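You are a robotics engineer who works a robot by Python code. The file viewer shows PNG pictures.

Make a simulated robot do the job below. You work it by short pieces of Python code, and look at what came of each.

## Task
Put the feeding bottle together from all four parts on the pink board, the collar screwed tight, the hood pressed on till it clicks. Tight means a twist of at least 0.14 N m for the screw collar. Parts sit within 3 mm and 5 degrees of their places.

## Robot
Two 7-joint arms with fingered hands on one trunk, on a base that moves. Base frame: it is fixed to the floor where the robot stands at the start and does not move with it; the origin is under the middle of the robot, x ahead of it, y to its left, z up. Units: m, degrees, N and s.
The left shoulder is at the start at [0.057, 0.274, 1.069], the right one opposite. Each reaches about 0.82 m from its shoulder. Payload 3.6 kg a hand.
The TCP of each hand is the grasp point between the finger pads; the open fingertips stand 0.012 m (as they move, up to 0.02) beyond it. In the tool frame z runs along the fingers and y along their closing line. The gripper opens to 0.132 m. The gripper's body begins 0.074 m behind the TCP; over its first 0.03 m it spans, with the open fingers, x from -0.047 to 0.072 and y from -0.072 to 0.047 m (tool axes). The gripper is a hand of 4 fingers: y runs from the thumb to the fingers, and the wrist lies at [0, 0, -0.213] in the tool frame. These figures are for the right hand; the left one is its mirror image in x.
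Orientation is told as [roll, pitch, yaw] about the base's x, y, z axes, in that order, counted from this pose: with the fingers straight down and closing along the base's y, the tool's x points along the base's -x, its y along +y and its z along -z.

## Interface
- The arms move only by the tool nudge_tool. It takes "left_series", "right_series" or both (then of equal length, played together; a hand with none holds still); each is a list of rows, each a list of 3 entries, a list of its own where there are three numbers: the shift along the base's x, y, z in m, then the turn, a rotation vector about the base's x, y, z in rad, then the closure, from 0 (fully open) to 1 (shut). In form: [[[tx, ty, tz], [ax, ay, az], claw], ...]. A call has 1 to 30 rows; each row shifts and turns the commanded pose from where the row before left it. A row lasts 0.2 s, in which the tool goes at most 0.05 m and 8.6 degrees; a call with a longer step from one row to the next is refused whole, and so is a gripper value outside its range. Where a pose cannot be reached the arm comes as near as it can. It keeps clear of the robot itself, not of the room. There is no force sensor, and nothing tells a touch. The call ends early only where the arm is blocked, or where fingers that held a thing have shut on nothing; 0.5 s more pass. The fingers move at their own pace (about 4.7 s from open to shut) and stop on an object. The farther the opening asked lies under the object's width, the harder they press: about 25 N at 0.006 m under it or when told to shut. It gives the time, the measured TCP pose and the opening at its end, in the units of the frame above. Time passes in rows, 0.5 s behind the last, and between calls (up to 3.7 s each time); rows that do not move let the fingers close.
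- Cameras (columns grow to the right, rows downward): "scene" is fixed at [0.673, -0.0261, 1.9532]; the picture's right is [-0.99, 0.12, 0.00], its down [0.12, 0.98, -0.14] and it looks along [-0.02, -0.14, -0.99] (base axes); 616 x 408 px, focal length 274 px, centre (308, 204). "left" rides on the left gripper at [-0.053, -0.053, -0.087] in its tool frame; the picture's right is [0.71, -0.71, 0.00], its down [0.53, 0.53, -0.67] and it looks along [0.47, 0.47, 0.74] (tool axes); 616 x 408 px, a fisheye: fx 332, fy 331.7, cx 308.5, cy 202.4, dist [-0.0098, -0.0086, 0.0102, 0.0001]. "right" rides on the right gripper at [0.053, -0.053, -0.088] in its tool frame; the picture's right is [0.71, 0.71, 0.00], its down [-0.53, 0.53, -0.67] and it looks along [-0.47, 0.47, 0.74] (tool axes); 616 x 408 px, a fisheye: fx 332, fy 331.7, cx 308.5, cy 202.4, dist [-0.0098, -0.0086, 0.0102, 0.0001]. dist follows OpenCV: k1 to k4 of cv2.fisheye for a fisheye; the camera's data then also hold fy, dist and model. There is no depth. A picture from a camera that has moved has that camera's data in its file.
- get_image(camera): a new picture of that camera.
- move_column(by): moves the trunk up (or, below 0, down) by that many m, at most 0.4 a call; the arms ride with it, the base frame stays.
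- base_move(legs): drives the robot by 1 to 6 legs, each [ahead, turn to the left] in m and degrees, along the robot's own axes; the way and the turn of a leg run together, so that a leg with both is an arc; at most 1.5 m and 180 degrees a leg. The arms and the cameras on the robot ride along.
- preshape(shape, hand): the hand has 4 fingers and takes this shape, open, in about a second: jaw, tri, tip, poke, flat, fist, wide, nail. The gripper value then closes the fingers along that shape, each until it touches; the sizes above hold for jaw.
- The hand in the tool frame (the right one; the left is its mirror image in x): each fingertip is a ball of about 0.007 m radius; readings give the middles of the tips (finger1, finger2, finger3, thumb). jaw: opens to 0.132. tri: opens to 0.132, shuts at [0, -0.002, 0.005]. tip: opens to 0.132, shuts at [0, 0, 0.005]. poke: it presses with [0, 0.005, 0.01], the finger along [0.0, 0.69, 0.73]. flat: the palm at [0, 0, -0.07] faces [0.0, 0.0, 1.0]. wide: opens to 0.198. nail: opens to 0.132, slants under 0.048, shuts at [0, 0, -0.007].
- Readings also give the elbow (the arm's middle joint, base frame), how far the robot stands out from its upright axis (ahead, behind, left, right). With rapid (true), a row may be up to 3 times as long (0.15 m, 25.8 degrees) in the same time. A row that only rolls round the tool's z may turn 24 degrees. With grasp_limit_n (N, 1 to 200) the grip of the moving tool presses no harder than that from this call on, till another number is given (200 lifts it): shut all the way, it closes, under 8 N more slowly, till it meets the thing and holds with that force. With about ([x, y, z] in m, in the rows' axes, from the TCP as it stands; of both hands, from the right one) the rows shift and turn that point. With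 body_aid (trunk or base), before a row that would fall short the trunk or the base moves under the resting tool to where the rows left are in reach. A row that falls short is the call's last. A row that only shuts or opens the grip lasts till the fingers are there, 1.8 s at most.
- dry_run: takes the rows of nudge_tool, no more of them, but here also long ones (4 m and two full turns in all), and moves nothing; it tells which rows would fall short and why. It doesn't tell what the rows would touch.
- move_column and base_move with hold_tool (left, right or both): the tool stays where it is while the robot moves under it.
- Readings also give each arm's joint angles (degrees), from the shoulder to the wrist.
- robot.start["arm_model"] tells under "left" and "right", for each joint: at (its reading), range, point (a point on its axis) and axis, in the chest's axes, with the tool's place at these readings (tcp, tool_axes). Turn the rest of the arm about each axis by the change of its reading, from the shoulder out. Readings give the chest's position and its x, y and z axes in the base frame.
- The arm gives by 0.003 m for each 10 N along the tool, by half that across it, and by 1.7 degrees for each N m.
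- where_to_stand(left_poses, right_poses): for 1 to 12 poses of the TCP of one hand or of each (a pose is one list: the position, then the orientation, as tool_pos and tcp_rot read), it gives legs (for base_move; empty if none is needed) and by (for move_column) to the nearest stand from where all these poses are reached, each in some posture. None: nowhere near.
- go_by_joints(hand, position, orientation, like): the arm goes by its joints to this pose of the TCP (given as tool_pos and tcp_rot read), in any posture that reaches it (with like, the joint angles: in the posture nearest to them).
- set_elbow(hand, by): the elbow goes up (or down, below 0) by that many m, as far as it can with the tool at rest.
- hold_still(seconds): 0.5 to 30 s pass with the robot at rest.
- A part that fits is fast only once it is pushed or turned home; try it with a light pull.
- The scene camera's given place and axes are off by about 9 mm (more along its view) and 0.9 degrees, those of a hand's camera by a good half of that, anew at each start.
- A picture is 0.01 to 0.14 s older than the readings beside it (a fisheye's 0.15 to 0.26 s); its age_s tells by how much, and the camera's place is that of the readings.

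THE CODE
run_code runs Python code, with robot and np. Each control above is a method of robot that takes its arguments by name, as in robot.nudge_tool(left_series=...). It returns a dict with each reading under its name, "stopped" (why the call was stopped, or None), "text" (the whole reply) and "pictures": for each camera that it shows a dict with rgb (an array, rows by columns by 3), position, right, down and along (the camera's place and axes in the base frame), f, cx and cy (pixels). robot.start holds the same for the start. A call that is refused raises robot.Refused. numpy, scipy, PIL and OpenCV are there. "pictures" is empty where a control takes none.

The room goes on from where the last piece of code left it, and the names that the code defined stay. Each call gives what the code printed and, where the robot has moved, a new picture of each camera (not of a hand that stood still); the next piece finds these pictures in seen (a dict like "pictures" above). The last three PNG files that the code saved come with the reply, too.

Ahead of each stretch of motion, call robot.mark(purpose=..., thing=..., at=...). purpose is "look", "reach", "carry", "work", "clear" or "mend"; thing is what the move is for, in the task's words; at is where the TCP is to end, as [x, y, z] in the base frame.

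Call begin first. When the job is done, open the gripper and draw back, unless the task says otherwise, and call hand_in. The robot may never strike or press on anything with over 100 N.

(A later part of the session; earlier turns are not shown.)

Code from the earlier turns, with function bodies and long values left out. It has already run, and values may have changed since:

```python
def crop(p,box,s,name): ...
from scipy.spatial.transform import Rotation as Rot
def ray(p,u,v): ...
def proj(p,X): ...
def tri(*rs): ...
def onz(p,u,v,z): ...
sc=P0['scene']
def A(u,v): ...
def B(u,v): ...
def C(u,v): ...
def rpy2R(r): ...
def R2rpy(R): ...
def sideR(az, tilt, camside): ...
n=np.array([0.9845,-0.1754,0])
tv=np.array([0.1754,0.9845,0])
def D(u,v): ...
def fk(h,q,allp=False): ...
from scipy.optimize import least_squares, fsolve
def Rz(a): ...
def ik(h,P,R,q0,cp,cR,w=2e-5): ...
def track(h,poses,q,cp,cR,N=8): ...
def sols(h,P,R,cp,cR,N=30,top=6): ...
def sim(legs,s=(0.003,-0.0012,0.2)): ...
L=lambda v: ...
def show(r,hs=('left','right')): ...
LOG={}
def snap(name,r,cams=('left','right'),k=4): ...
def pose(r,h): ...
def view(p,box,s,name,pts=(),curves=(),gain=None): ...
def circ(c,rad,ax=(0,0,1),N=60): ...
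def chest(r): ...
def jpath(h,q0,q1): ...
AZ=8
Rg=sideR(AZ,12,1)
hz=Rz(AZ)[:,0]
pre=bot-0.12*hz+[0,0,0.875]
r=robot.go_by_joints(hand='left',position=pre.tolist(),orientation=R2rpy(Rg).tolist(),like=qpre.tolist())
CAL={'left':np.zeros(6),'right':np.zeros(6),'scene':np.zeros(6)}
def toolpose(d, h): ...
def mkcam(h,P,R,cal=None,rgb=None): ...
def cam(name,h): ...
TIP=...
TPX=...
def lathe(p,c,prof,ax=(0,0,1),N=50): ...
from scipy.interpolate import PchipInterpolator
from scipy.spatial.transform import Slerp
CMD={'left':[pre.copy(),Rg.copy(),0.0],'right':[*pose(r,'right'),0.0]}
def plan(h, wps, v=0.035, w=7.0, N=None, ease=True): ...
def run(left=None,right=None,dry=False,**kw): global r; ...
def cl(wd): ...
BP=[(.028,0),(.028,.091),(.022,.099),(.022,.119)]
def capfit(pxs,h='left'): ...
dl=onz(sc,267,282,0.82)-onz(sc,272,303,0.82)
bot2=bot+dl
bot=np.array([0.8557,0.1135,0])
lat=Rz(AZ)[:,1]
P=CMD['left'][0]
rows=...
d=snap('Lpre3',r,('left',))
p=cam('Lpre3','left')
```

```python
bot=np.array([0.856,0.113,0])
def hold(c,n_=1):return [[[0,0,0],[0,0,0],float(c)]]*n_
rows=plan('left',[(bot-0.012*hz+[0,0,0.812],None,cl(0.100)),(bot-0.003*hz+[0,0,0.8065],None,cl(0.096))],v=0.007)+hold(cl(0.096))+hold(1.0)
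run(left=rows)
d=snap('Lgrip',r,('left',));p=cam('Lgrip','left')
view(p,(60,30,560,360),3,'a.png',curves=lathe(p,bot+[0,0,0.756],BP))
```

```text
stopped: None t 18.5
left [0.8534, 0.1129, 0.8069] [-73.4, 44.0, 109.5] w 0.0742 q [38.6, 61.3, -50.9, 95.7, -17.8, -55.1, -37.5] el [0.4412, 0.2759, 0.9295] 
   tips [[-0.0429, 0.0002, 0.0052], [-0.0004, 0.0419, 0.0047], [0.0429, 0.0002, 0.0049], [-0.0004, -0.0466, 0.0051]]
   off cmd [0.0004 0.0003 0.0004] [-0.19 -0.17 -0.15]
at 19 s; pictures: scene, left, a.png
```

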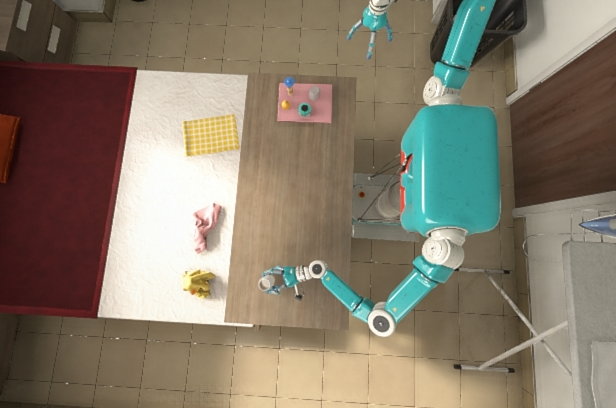

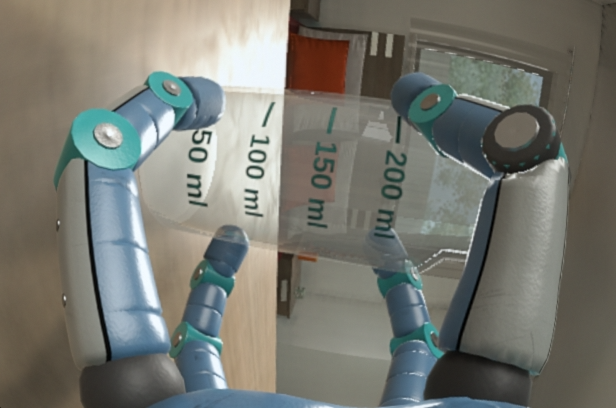

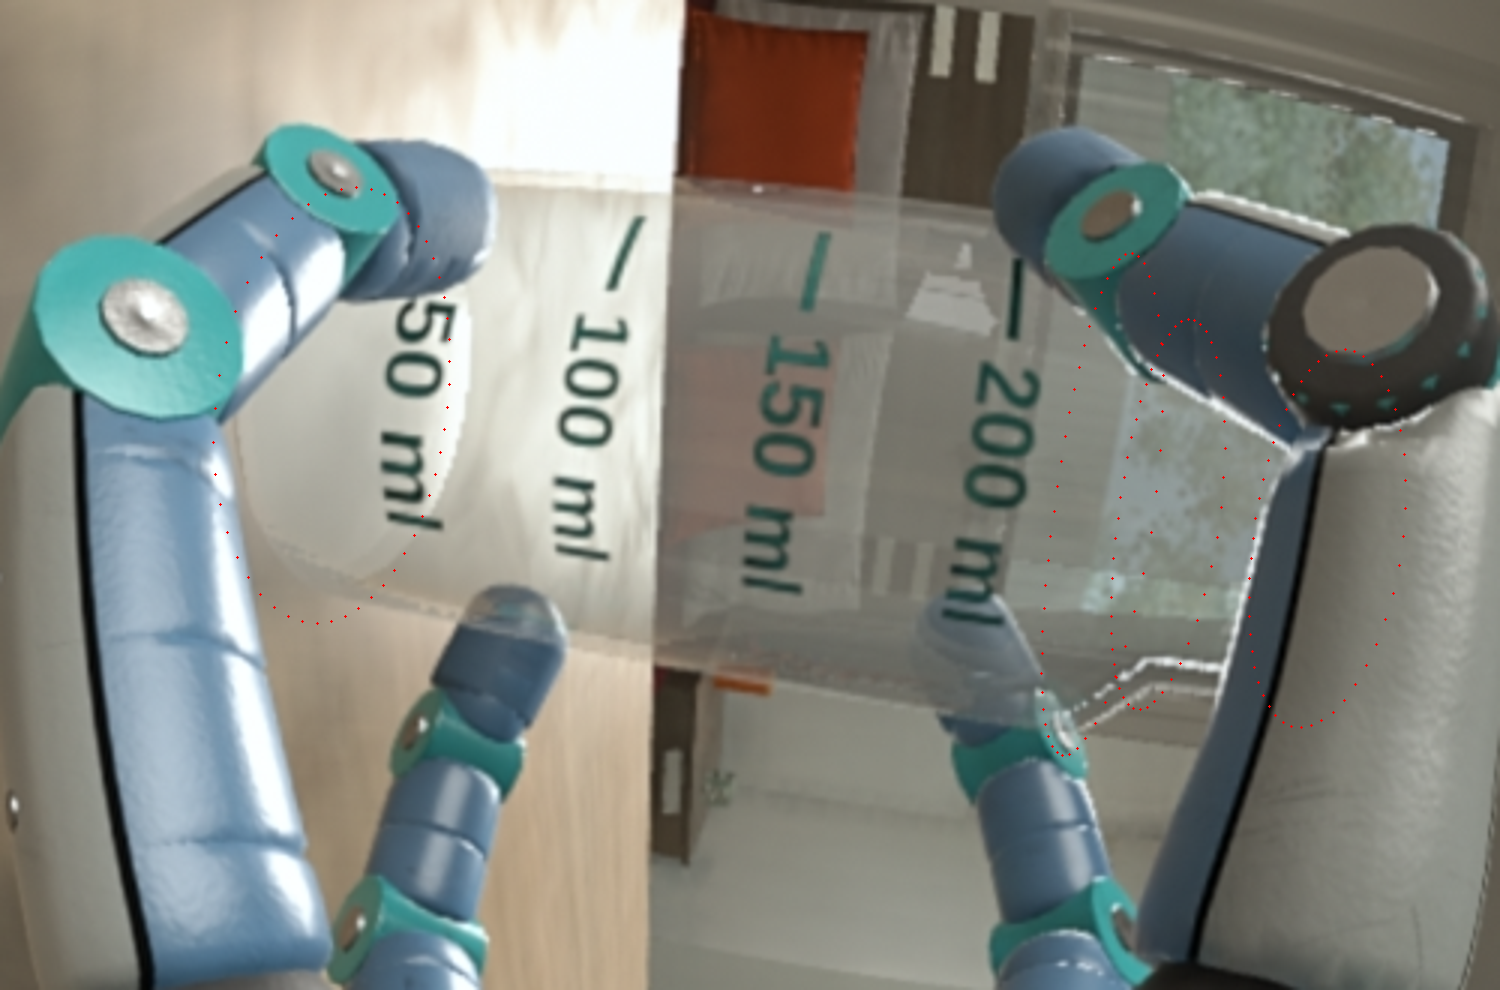

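```python
g=robot.get_image(camera='left');print(g.keys())
d=snap('Lgrip2',r,('left',));p=cam('Lgrip2','left')
view(p,(60,30,560,360),3,'a.png',curves=lathe(p,bot+0.004*hz+[0,0,0.756],BP))
print(np.abs(LOG['Lgrip']['left']['rgb'].astype(float)-d['left']['rgb']).mean())
g=robot.dry_run(left_series=hold(1.0));print(g)
```

```text
dict_keys(['stopped', 'text', 'taken', 'pictures'])
1.0882021369153723
{'stopped': None, 'text': 'every row is in reach\nleft fingertips at the last pose, as now bent (base frame): [[0.847, 0.142, 0.776], [0.856, 0.083, 0.776], [0.868, 0.084, 0.835], [0.86, 0.146, 0.837]]', 'every row is in reach': '', 'left fingertips at the last pose, as now bent (base frame)': [[0.847, 0.142, 0.776], [0.856, 0.083, 0.776], [0.868, 0.084, 0.835], [0.86, 0.146, 0.837]], 'pictures': {}}
at 19 s; pictures: scene, a.png
```

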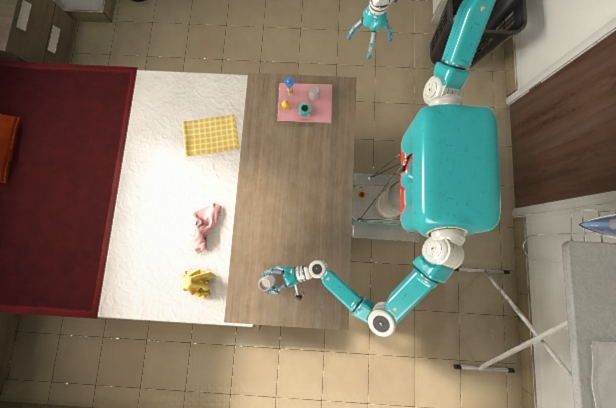

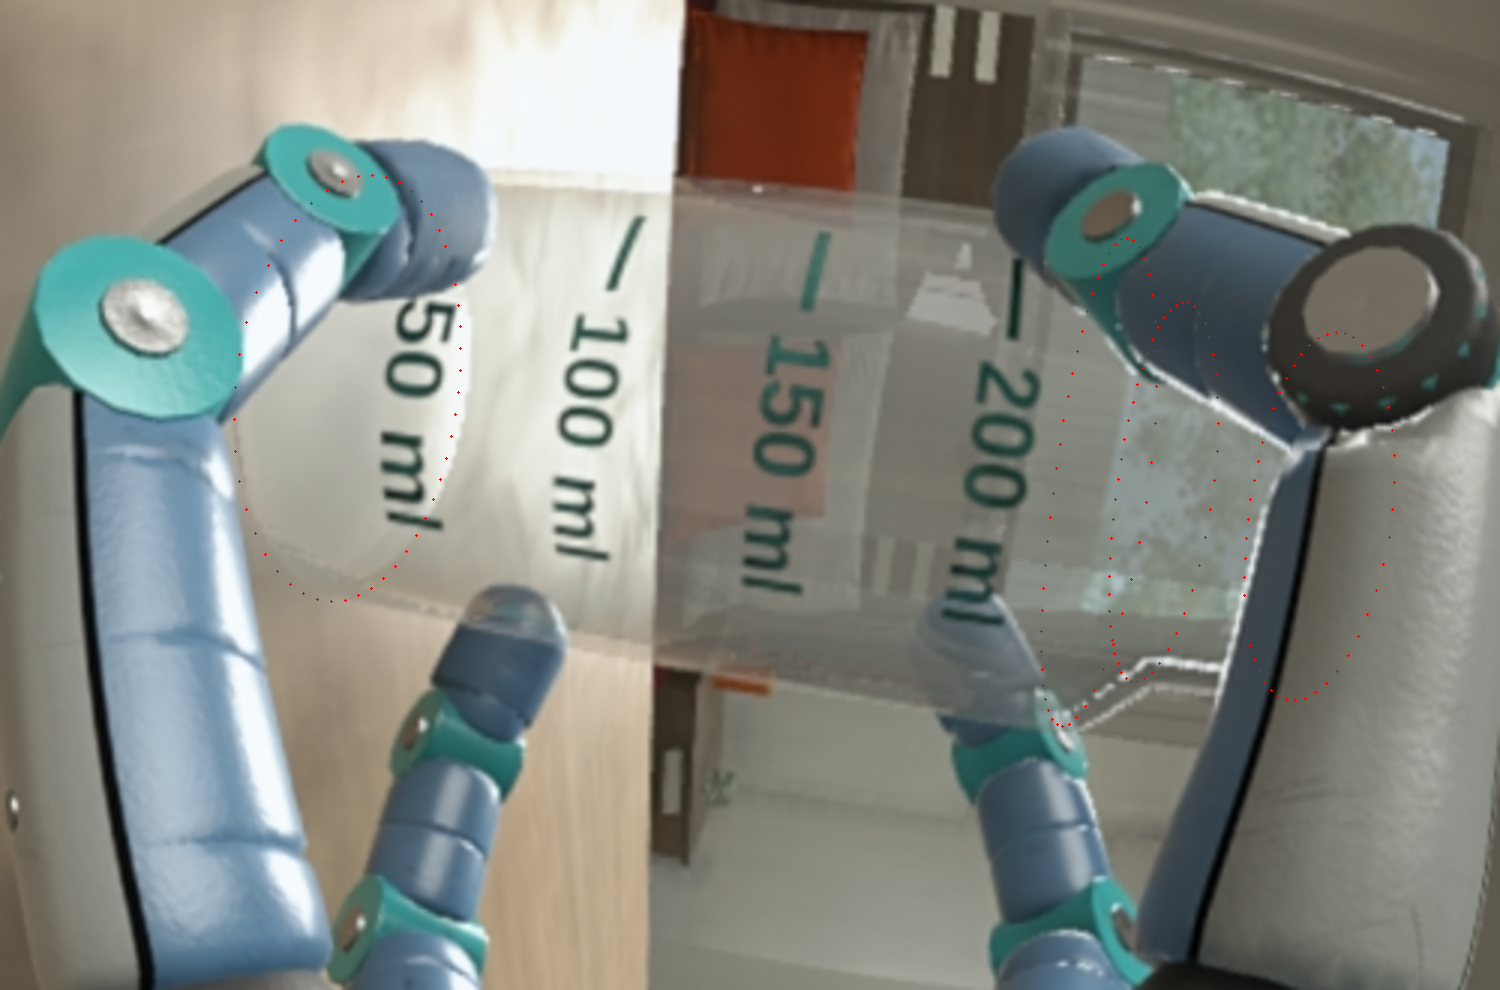

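```python
bot=bot+0.004*hz
GL=[CMD['left'][0].copy(),CMD['left'][1].copy()]
asm=0.65*n-0.31*tv;AZ2=-72;Ra=sideR(AZ2,12,1);hz2=Rz(AZ2)[:,0]
Pa=asm-0.007*hz2+[0,0,0.8065];print(asm,Pa)
P=CMD['left'][0]
rows=plan('left',[(P+[0,0,0.02],None,1.0,0.012),(P+(Pa-P)*0.15+[0,0,0.045],sideR(AZ-12,12,1),1.0),(P+(Pa-P)*0.87+[0,0,0.045],sideR(AZ2+10,12,1),1.0),(Pa+[0,0,0.018],Ra,1.0),(Pa,Ra,1.0,0.007)],v=0.038)
g=robot.dry_run(left_series=rows);print(len(rows),g['text'])
if 'every row is in reach' in g:
    robot.mark(purpose='carry',thing='feeding bottle',at=Pa.tolist())
    run(left=rows)
    d=snap('Lset',r,('left','right'));p=cam('Lset','left')
    view(p,(60,30,560,360),3,'a.png',curves=lathe(p,asm+[0,0,0.756],BP))
```

```text
[ 0.5856 -0.4192  0.    ] [ 0.5834 -0.4125  0.8065]
21 every row is in reach
left fingertips at the last pose, as now bent (base frame): [[0.612, -0.402, 0.776], [0.554, -0.421, 0.776], [0.558, -0.433, 0.835], [0.618, -0.414, 0.837]]
stopped: None t 23.2
left [0.5836, -0.4131, 0.8063] [-73.2, 43.8, 30.1] w 0.0743 q [59.0, 25.0, -74.8, 99.6, -10.9, -24.4, -63.2] el [0.5145, 0.07, 0.8887] 
   tips [[-0.0429, 0.0002, 0.0052], [-0.0004, 0.0419, 0.0047], [0.0429, 0.0002, 0.0049], [-0.0004, -0.0466, 0.0051]]
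   off cmd [ 0.0002 -0.0006 -0.0002] [0.02 0.06 0.31]
at 23 s; pictures: scene, left, a.png
```

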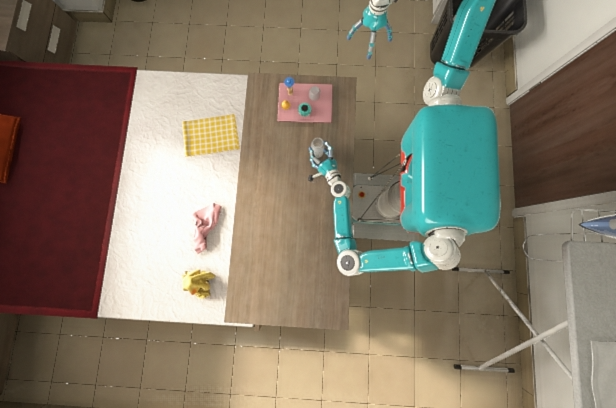

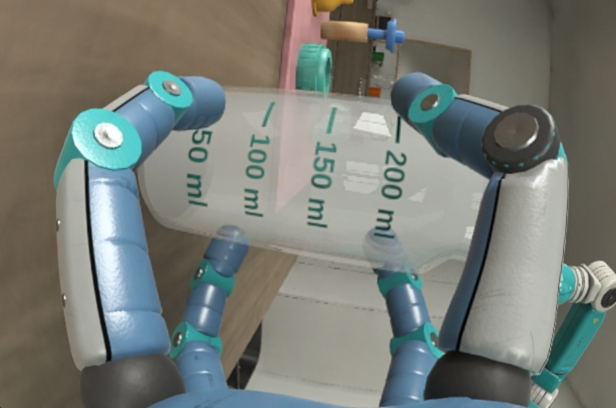

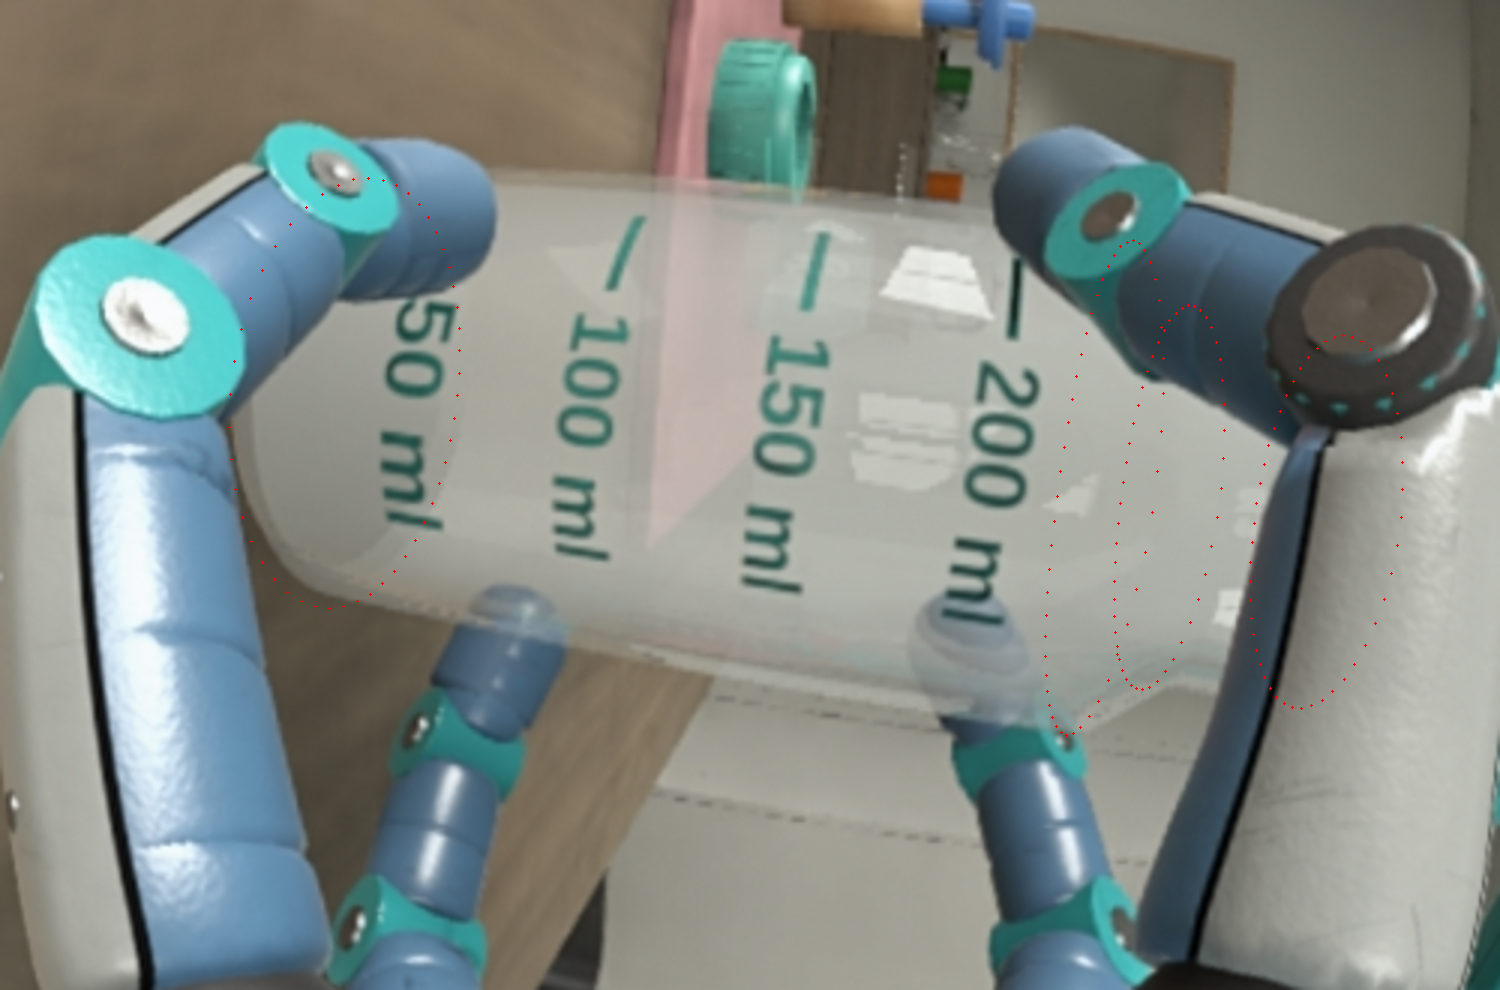

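```python
d=snap('Lset',r,('left','right','scene'),k=6)
pl=cam('Lset','left');pr=cam('Lset','right')
view(pl,(280,0,420,110),9,'a.png')
view(pr,(155,125,295,255),9,'b.png')
def E(u,v):return (150+u/6-.5,75+v/6-.5)
print('knob top',tri(ray(pl,404,37),ray(pr,*E(182,962))))
print('collar top',tri(ray(pl,326,70),ray(pr,*E(671,772))))
for q in [(550,58),(1160,543),(50,714),(572,1028)]:print(onz(pr,*E(*q),0.762))
```

```text
knob top (array([ 0.672 , -0.7224,  0.8546]), [np.float64(0.001929873786223415), np.float64(0.001929873786223347)])
collar top (array([ 0.6194, -0.6267,  0.7778]), [np.float64(0.0030488474107571223), np.float64(0.0030488474107572047)])
[ 0.4674 -0.7416  0.762 ]
[ 0.4977 -0.5589  0.762 ]
[ 0.7077 -0.7789  0.762 ]
[ 0.7382 -0.5973  0.762 ]
at 23 s; pictures: a.png, b.png
```

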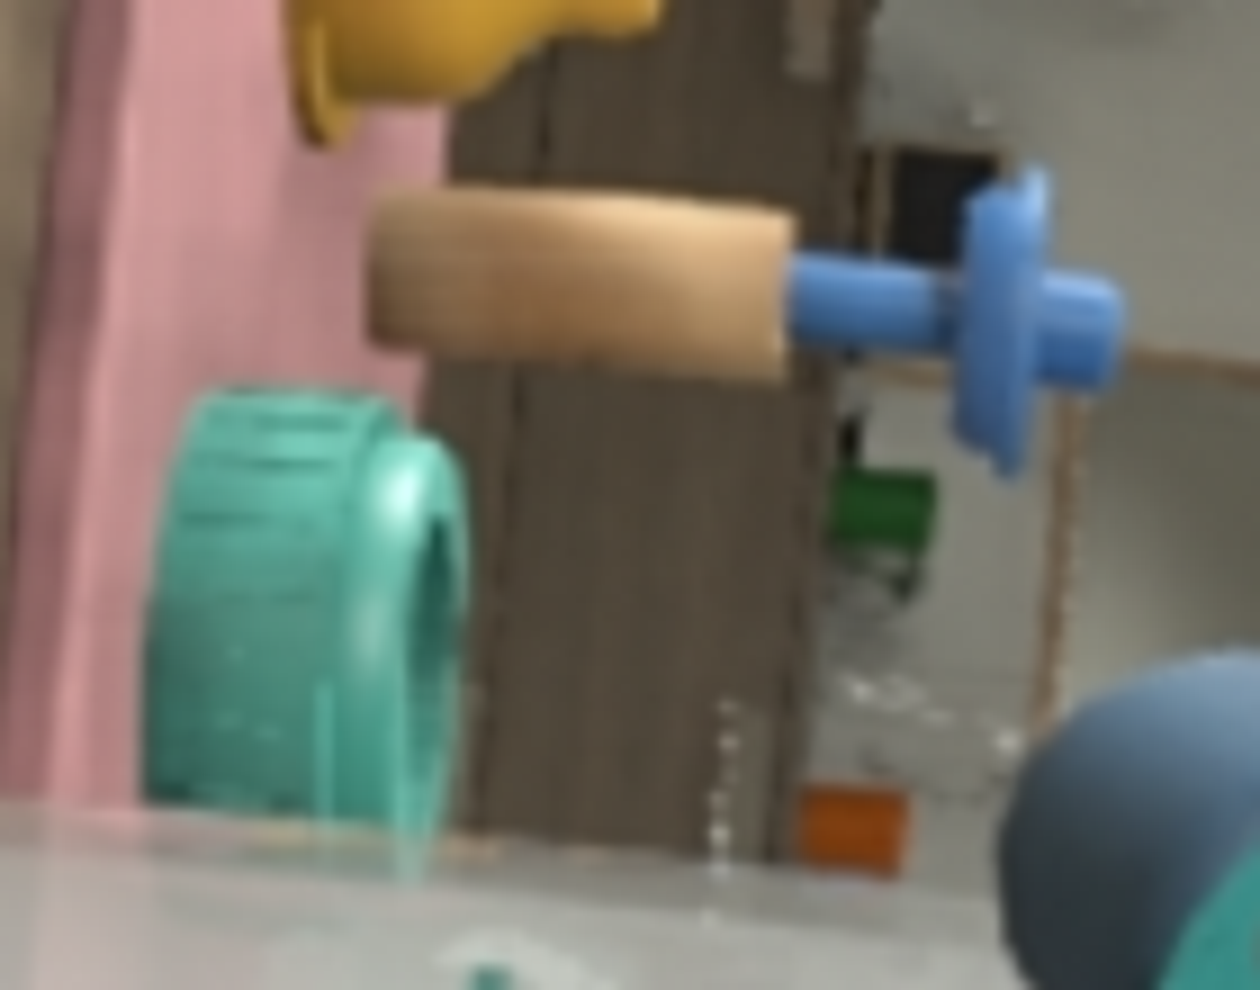

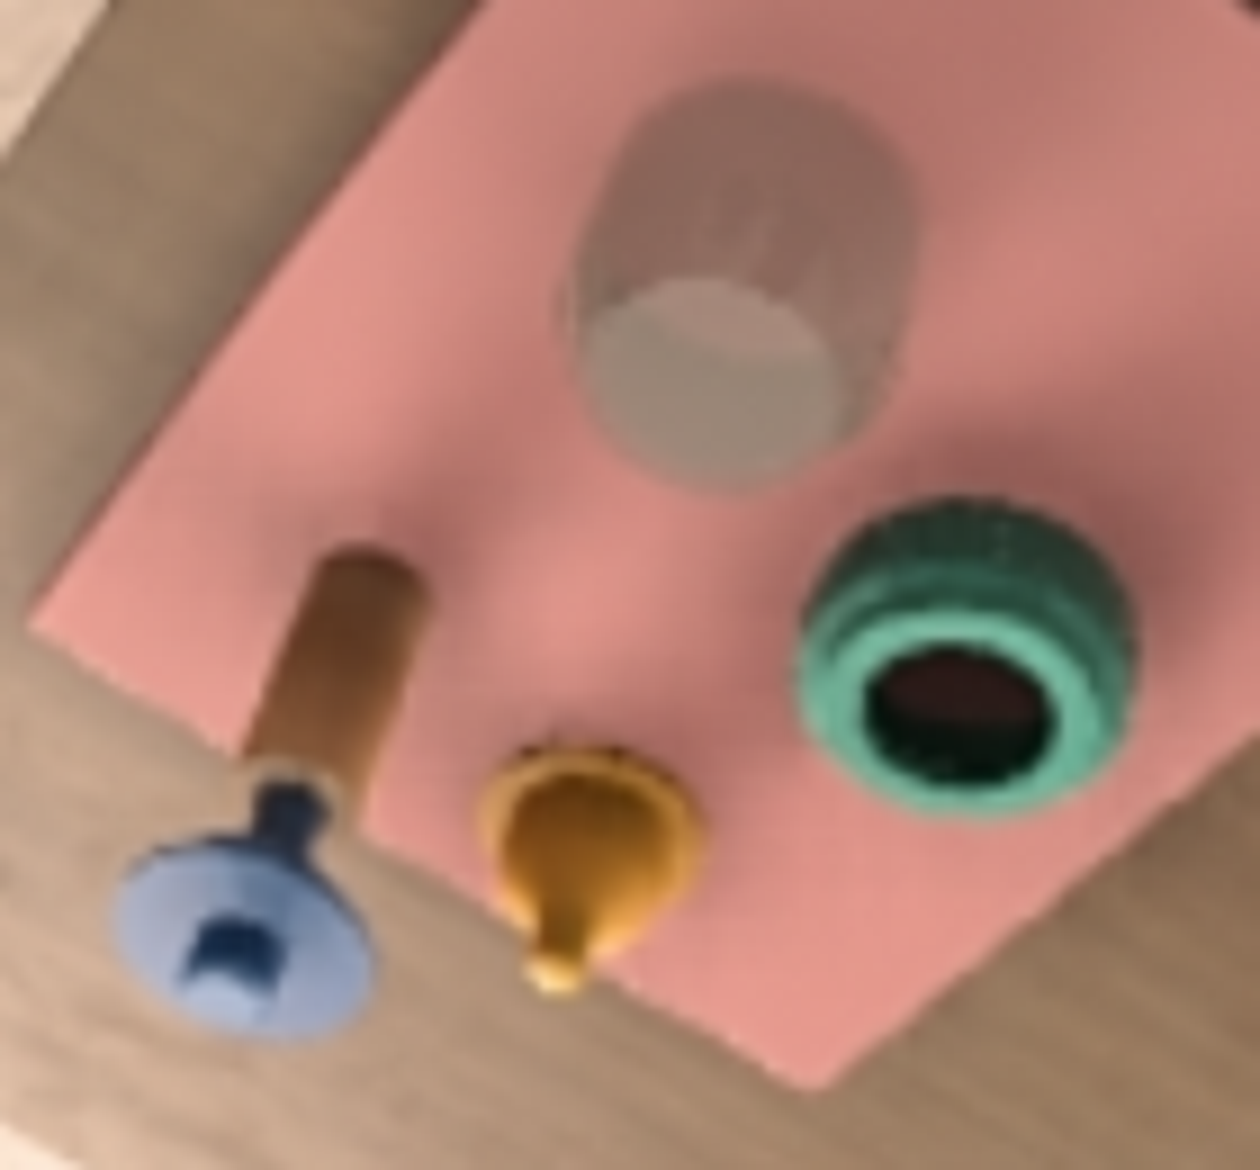

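```python
cp,cR=chest(r)
Rv=rpy2R([0,0,200]);prev=np.array([0.655,-0.718,0.925])
q,e,el=ik('right',prev,Rv,np.array([100,58,-100,48,-61,85,-113]),cp,cR);print(q,e,el);jpath('right',r['right_joint angles'],q)
qv=q
track('right',[([0.672,-0.722,0.857],Rv),([0.672,-0.722,0.93],Rv),(asm+[0,0,1.0],Rv),(asm+[0,0,.89],Rv),([0.70,-0.664,0.78],Rv),(asm+[0,0,.88],rpy2R([0,0,290]))],q,cp,cR)
```

```text
[ 103.1378   60.6156 -102.0173   55.7442  -64.6382   84.9157 -108.5493] 3.636224919830717e-06 [ 0.3665 -0.6989  1.151 ]
[ 0.365 -0.716  1.069] [-0.  0. -1.] [ 0.08 -0.7   1.27]
[ 0.381 -0.756  1.052] [ 0.11  0.13 -0.99] [ 0.07 -0.74  1.23]
[ 0.405 -0.784  1.021] [ 0.17  0.24 -0.95] [ 0.09 -0.77  1.19]
[ 0.44  -0.795  0.984] [ 0.19  0.33 -0.93] [ 0.12 -0.79  1.15]
[ 0.482 -0.79   0.946] [ 0.16  0.38 -0.91] [ 0.17 -0.79  1.12]
[ 0.526 -0.773  0.917] [ 0.11  0.38 -0.92] [ 0.22 -0.79  1.11]
[ 0.571 -0.752  0.9  ] [ 0.05  0.32 -0.95] [ 0.28 -0.77  1.11]
[ 0.614 -0.732  0.901] [ 0.    0.19 -0.98] [ 0.33 -0.74  1.13]
[ 0.655 -0.718  0.925] [-0.  0. -1.] [ 0.37 -0.7   1.15]
[ 0.672 -0.722  0.857] [  96.   55. -102.   49.  -65.   79. -111.] err 0.0 0.0 elbow [ 0.39 -0.69  1.11]
[ 0.672 -0.722  0.93 ] [ 102.   56. -101.   46.  -64.   87. -113.] err 0.0 0.0 elbow [ 0.39 -0.68  1.14]
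[ 0.586 -0.419  1.   ] [122.  50. -97.  91. -58.  83. -60.] err 0.0 0.0 elbow [ 0.38 -0.62  1.23]
[ 0.586 -0.419  0.89 ] [ 113.   47. -102.   98.  -67.   70.  -55.] err 0.0 0.0 elbow [ 0.4  -0.63  1.19]
[ 0.7   -0.664  0.78 ] [  90.   44. -101.   43.  -66.   73. -107.] err 0.0 0.0 elbow [ 0.42 -0.65  1.07]
[ 0.586 -0.419  0.88 ] [ 106.   48.  -93.   98.  -74.   76. -143.] err 0.0 0.0 elbow [ 0.41 -0.64  1.16]
at 23 s; pictures: none, as the robot has not moved
```

```python
prev=np.array([0.655,-0.718,0.955])
qv,e,el=ik('right',prev,Rv,qv,cp,cR)
robot.mark(purpose='reach',thing='vent insert (blue part)',at=[0.672,-0.722,0.858])
r=robot.go_by_joints(hand='right',position=prev.tolist(),orientation=R2rpy(Rv).tolist(),like=qv.tolist());print(r['text'])
CMD['right']=[prev.copy(),Rv.copy(),0.0]
d=snap('Vpre',r)
view(d['right'],(0,0,616,408),2,'a.png')
```

```text
clock: 28.6
left_tool_pos: [0.5841, -0.4128, 0.8061]
left_tcp_rot: [-73.1, 43.6, 30.1]
left_width: 0.0741
left_shape: jaw
left_fingertips: [[-0.0429, 0.0002, 0.0052], [-0.0004, 0.0419, 0.0047], [0.0429, 0.0002, 0.0049], [-0.0004, -0.0466, 0.0051]]
left_joint angles: [59.1, 25.1, -74.9, 99.6, -10.8, -24.5, -63.2]
left_elbow: [0.5143, 0.0726, 0.8861]
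right_tool_pos: [0.6543, -0.7183, 0.9545]
right_tcp_rot: [0.1, -0.2, -160.1]
right_width: 0.1319
right_shape: jaw
right_fingertips: [[0.0721, 0.0, 0.0044], [0.0004, 0.0719, 0.0045], [-0.0715, 0.0002, 0.005], [0.0001, -0.0732, 0.0042]]
right_joint angles: [104.7, 60.7, -98.8, 53.5, -66.3, 89.9, -109.0]
right_elbow: [0.3653, -0.6934, 1.1587]
trunk travel left (down, up): [-0.321, 0.354]
robot x, y, heading: [0.1437, -0.2029, -10.5]
stands out: [0.667, 0.25, 0.392, 0.516]
chest position: [0.1637, -0.208, 1.0438]
chest axes: [[0.9799, -0.1819, -0.0815], [0.1825, 0.9832, 0.0], [0.0802, -0.0149, 0.9967]]
at 29 s; pictures: scene, right, a.png
```

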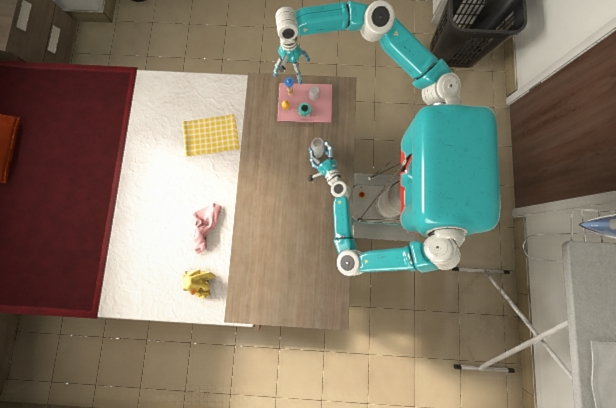

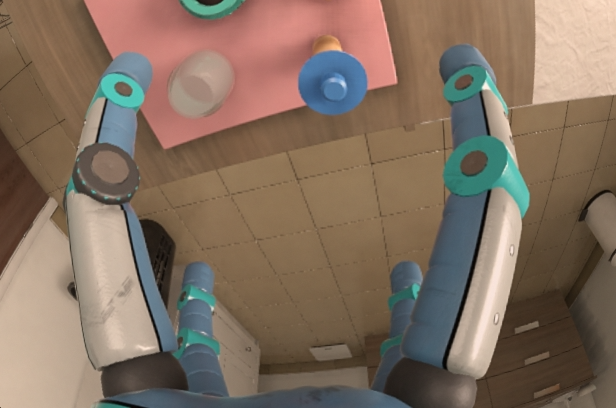

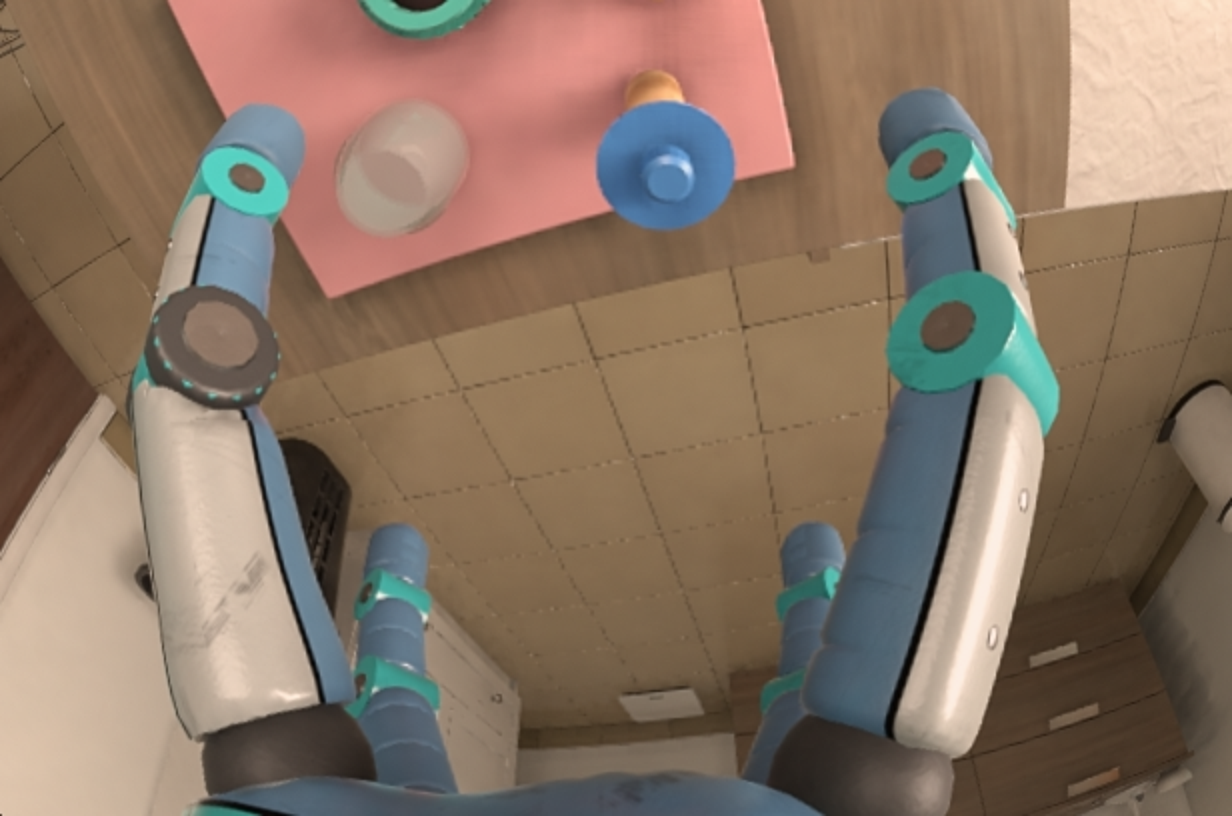

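```python
def H2(u,v):return (u/2-.5,v/2-.5)
def Z(box,s):return lambda u,v:(box[0]+u/s-.5,box[1]+v/s-.5)
La=Z((280,0),9);Rb=Z((155,125),9)
OBS=[('start','scene','c1',A(805,232)),('start','scene','c2',A(795,692)),('start','scene','c3',A(172,217)),('start','scene','c4',A(146,668)),('start','scene','collar',A(478,516)),
('start','right','c1',B(352,20)),('start','right','c2',B(788,455)),('start','right','c3',B(70,573)),('start','right','teat',B(240,778)),
('base','right','c1',E(550,58)),('base','right','c2',E(1162,543)),('base','right','c3',Rb(28,622)),('base','right','c4',Rb(812,1095)),('base','right','knob',Rb(226,996)),('base','right','disc',Rb(245,940)),('base','right','teat',Rb(555,970)),('base','right','collar',Rb(960,715)),
('Lset','left','knob',La(1118,335)),('Lset','left','disc',La(1036,322)),('Lset','left','c2',(60+650/3-.5,30+549/3-.5)),
('Vpre','right','c1',H2(331,297)),('Vpre','right','c3',H2(795,167)),('Vpre','right','knob',H2(669.5,181.5)),('Vpre','right','disc',H2(666,165.5))]
def scam(c):
    Rr=Rot.from_rotvec(c[3:]).as_matrix();p=dict(sc);p['position']=sc['position']+c[:3];p['cx']-=.5;p['cy']-=.5
    for k in ('right','down','along'):p[k]=Rr@sc[k]
    return p
EXTRA=[]
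def ba(verbose=True):
    global PT,DV
    names=sorted({o[2] for o in OBS});views=sorted({(o[0],o[1]) for o in OBS if o[1]!='scene'})
    TP={v:toolpose(LOG[v[0]],v[1]) for v in views}
    def getcam(x,v):
        if v[1]=='scene':return scam(x[12:18])
        i=18+6*views.index(v);P,R=TP[v]
        return mkcam(v[1],P+x[i:i+3],Rot.from_rotvec(x[i+3:i+6]).as_matrix()@R,x[0:6] if v[1]=='left' else x[6:12])
    x0=np.r_[CAL['left'],CAL['right'],CAL['scene'],np.zeros(6*len(views))];k=len(x0)
    x0=np.r_[x0,np.concatenate([tri(*[ray(getcam(x0,(o[0],o[1])),*o[3]) for o in OBS if o[2]==nm])[0] for nm in names])]
    def f(x):
        pt={nm:x[k+3*i:k+3*i+3] for i,nm in enumerate(names)};cs={v:getcam(x,v) for v in views+[('start','scene')]}
        res=[(proj(cs[(o[0],o[1])],pt[o[2]])[0]-o[3])/0.5 for o in OBS]
        for h,c in (('left',x[:6]),('right',x[6:12])):
            res+=[(proj(mkcam(h,np.zeros(3),np.eye(3),c),TIP[h])-TPX[h]).ravel()/1.5,c[:3]/.004,c[3:]/.008]
        res+=[x[12:15]/.009,x[15:18]/.015]
        for i,v in enumerate(views):
            m=3 if v[0]=='start' else 1
            res+=[x[18+6*i:21+6*i]/(.0005*m),x[21+6*i:24+6*i]/(.0012*m)]
        zs=np.array([pt[c][2] for c in ('c1','c2','c3','c4')]);res+=[(zs-zs.mean())/.0003]
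        return np.concatenate(res)
    s=least_squares(f,x0,x_scale=.001);x=s.x
    CAL.update(left=x[:6],right=x[6:12],scene=x[12:18]);PT={nm:x[k+3*i:k+3*i+3] for i,nm in enumerate(names)}
    if verbose:
        print('cost',s.cost,CAL);print(PT);print('worst',[(OBS[i][:3],round(e,1)) for i,e in enumerate(np.linalg.norm(s.fun[:2*len(OBS)].reshape(-1,2),axis=1)*.5) if e>.7])
ba()
pr=cam('Vpre','right');pl=cam('Vpre','left')
VP=[(.008,0),(.0215,-.0105)]
view(pr,(150,20,410,160),5,'a.png',pts=proj(pr,np.array(list(PT.values()))),curves=lathe(pr,PT['knob'],VP))
P,R=toolpose(LOG['Vpre'],'right')
view(pl,(280,0,616,130),4,'b.png',pts=proj(pl,TIP['right']@R.T+P),curves=lathe(pl,PT['knob'],VP))
```

```text
cost 12.489232859084014 {'left': array([ 0.0052,  0.0037,  0.0021,  0.0104, -0.0073, -0.0001]), 'right': array([ 0.0066,  0.0009, -0.0012,  0.005 , -0.0002,  0.0111]), 'scene': array([ 0.0007,  0.0004,  0.001 ,  0.0016, -0.003 , -0.0015])}
{'c1': array([ 0.4732, -0.7429,  0.7564]), 'c2': array([ 0.5025, -0.557 ,  0.7567]), 'c3': array([ 0.7189, -0.7821,  0.7566]), 'c4': array([ 0.7504, -0.596 ,  0.7566]), 'collar': array([ 0.6166, -0.6293,  0.7827]), 'disc': array([ 0.6728, -0.7245,  0.8447]), 'knob': array([ 0.6728, -0.7252,  0.8563]), 'teat': array([ 0.7022, -0.6666,  0.7965])}
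worst []
at 29 s; pictures: a.png, b.png
```

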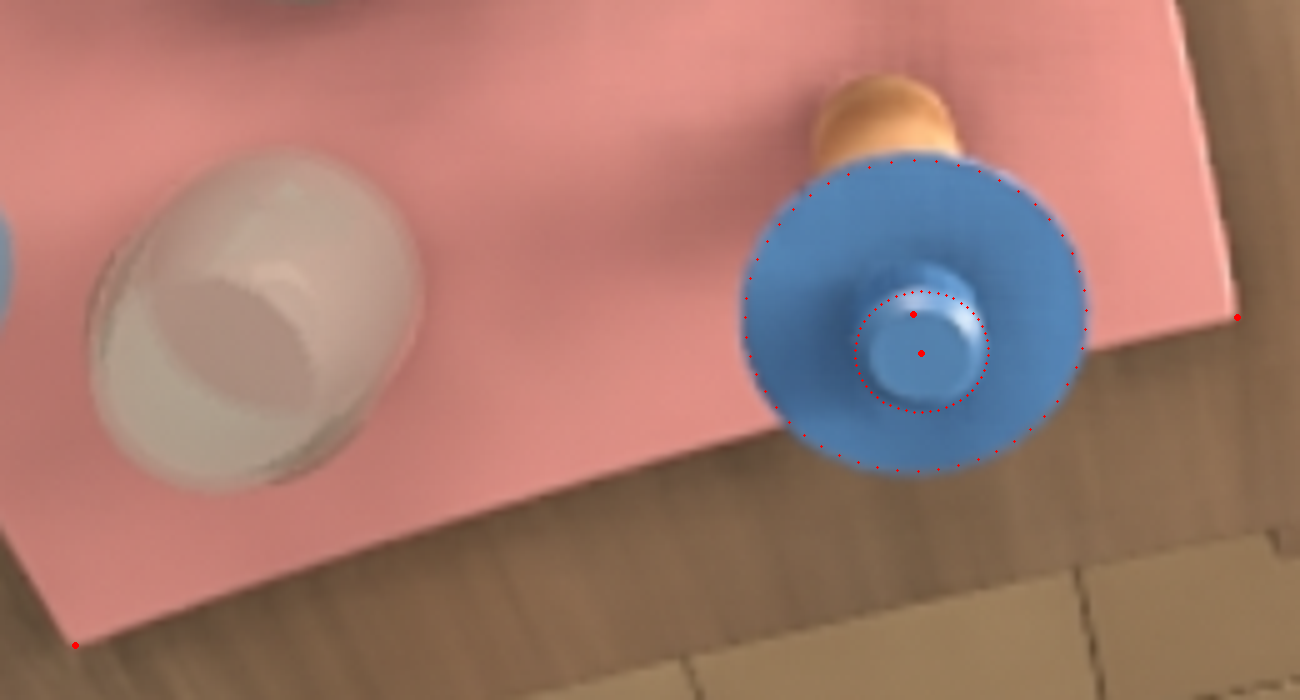

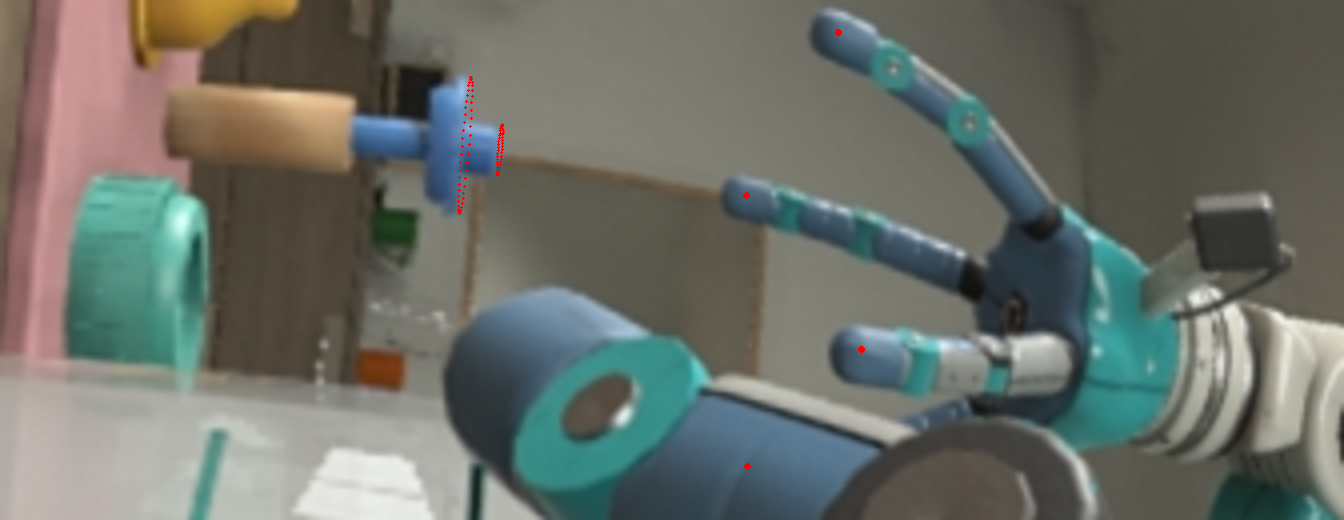

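```python
rows=plan('right',[([0.6728,-0.7248,0.885],None,cl(0.036)),([0.6728,-0.7248,0.866],None,cl(0.036))],N=16)
for x in rows:x[2]=cl(0.036)
run(right=rows)
```

```text
stopped: None t 32.3
right [0.6719, -0.7252, 0.866] [0.1, -0.2, -160.1] w 0.0353 q [95.3, 55.6, -98.3, 48.3, -67.5, 81.9, -111.4] el [0.3866, -0.6912, 1.1127] 
   tips [[0.025, -0.0005, 0.0048], [-0.0011, 0.025, 0.0056], [-0.0255, 0.0, 0.0048], [-0.0004, -0.0256, 0.0053]]
   off cmd [-0.0009 -0.0004  0.    ] [-0.16  0.15 -0.1 ]
at 32 s; pictures: scene, right
```

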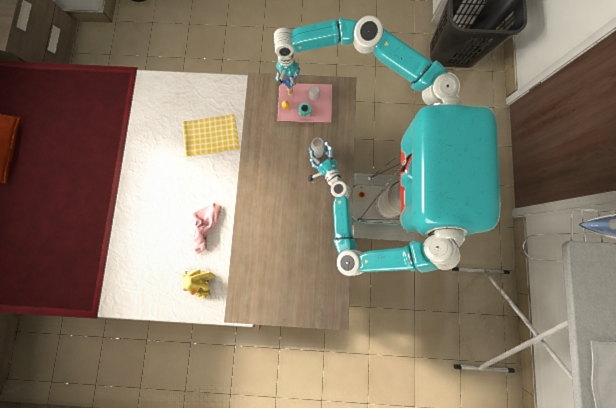

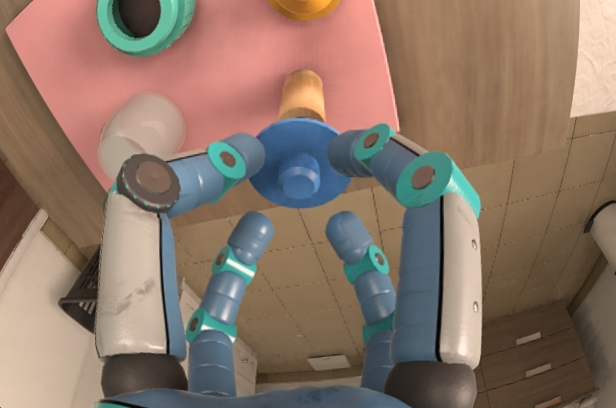

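```python
d=snap('V2',r);pr=cam('V2','right');pl=cam('V2','left')
P,R=toolpose(d,'right');T=np.array(r['right_fingertips'])@R.T+P;print(P,T)
view(pr,(180,60,440,280),5,'a.png',pts=proj(pr,T),curves=lathe(pr,PT['knob'],VP))
view(pl,(320,0,500,100),7,'b.png',pts=proj(pl,T),curves=lathe(pl,PT['knob'],VP))
```

```text
[ 0.6718 -0.7253  0.866 ] [[ 0.6951 -0.7164  0.8611]
 [ 0.6792 -0.7492  0.8604]
 [ 0.6478 -0.734   0.8613]
 [ 0.6627 -0.7014  0.8606]]
at 32 s; pictures: a.png, b.png
```

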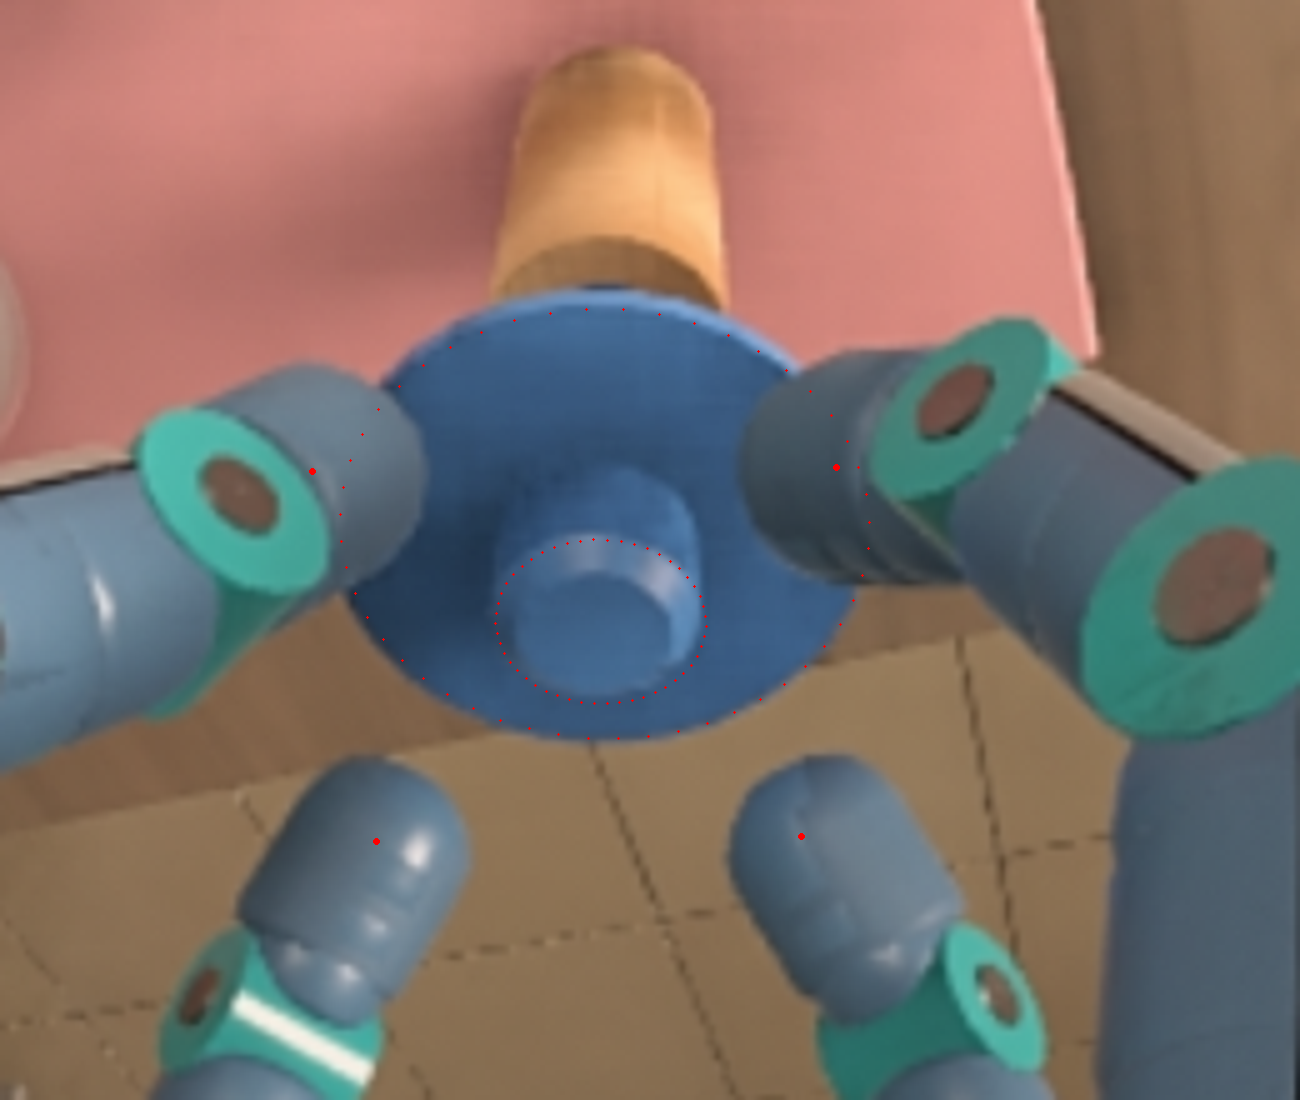

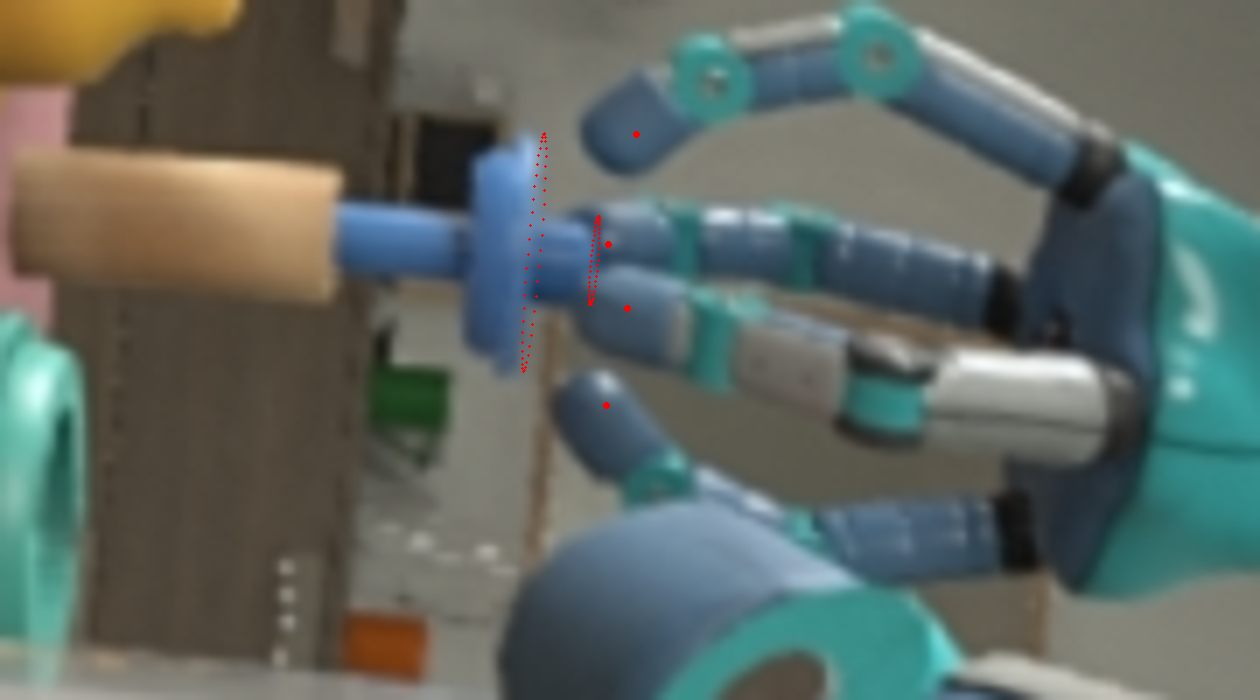

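```python
rows=plan('right',[([0.6738,-0.7250,0.8588],None,cl(0.026))],N=4)+hold(1.0)
run(right=rows,grasp_limit_n=12)
d=snap('V3',r);pr=cam('V3','right');pl=cam('V3','left')
P,R=toolpose(d,'right');T=np.array(r['right_fingertips'])@R.T+P;print(P,T)
view(pr,(180,60,440,280),5,'a.png',pts=proj(pr,T),curves=lathe(pr,PT['knob'],VP))
view(pl,(320,0,500,100),7,'b.png',pts=proj(pl,T),curves=lathe(pl,PT['knob'],VP))
```

```text
stopped: None t 34.8
right [0.6728, -0.7254, 0.8583] [0.1, -0.2, -160.1] w 0.0125 q [94.6, 55.2, -98.3, 48.2, -67.6, 81.1, -111.4] el [0.386, -0.6863, 1.1071] 
   tips [[0.0118, -0.0006, 0.0041], [-0.0001, 0.0121, 0.0049], [-0.0122, -0.0002, 0.0051], [-0.0003, -0.0121, 0.0058]]
   off cmd [-0.001  -0.0004 -0.0005] [-0.16  0.15 -0.1 ]
[ 0.6727 -0.7254  0.8587] [[ 0.6836 -0.7209  0.8545]
 [ 0.6767 -0.7369  0.8538]
 [ 0.6612 -0.7294  0.8536]
 [ 0.6683 -0.7142  0.8529]]
at 35 s; pictures: scene, right, a.png, b.png
```

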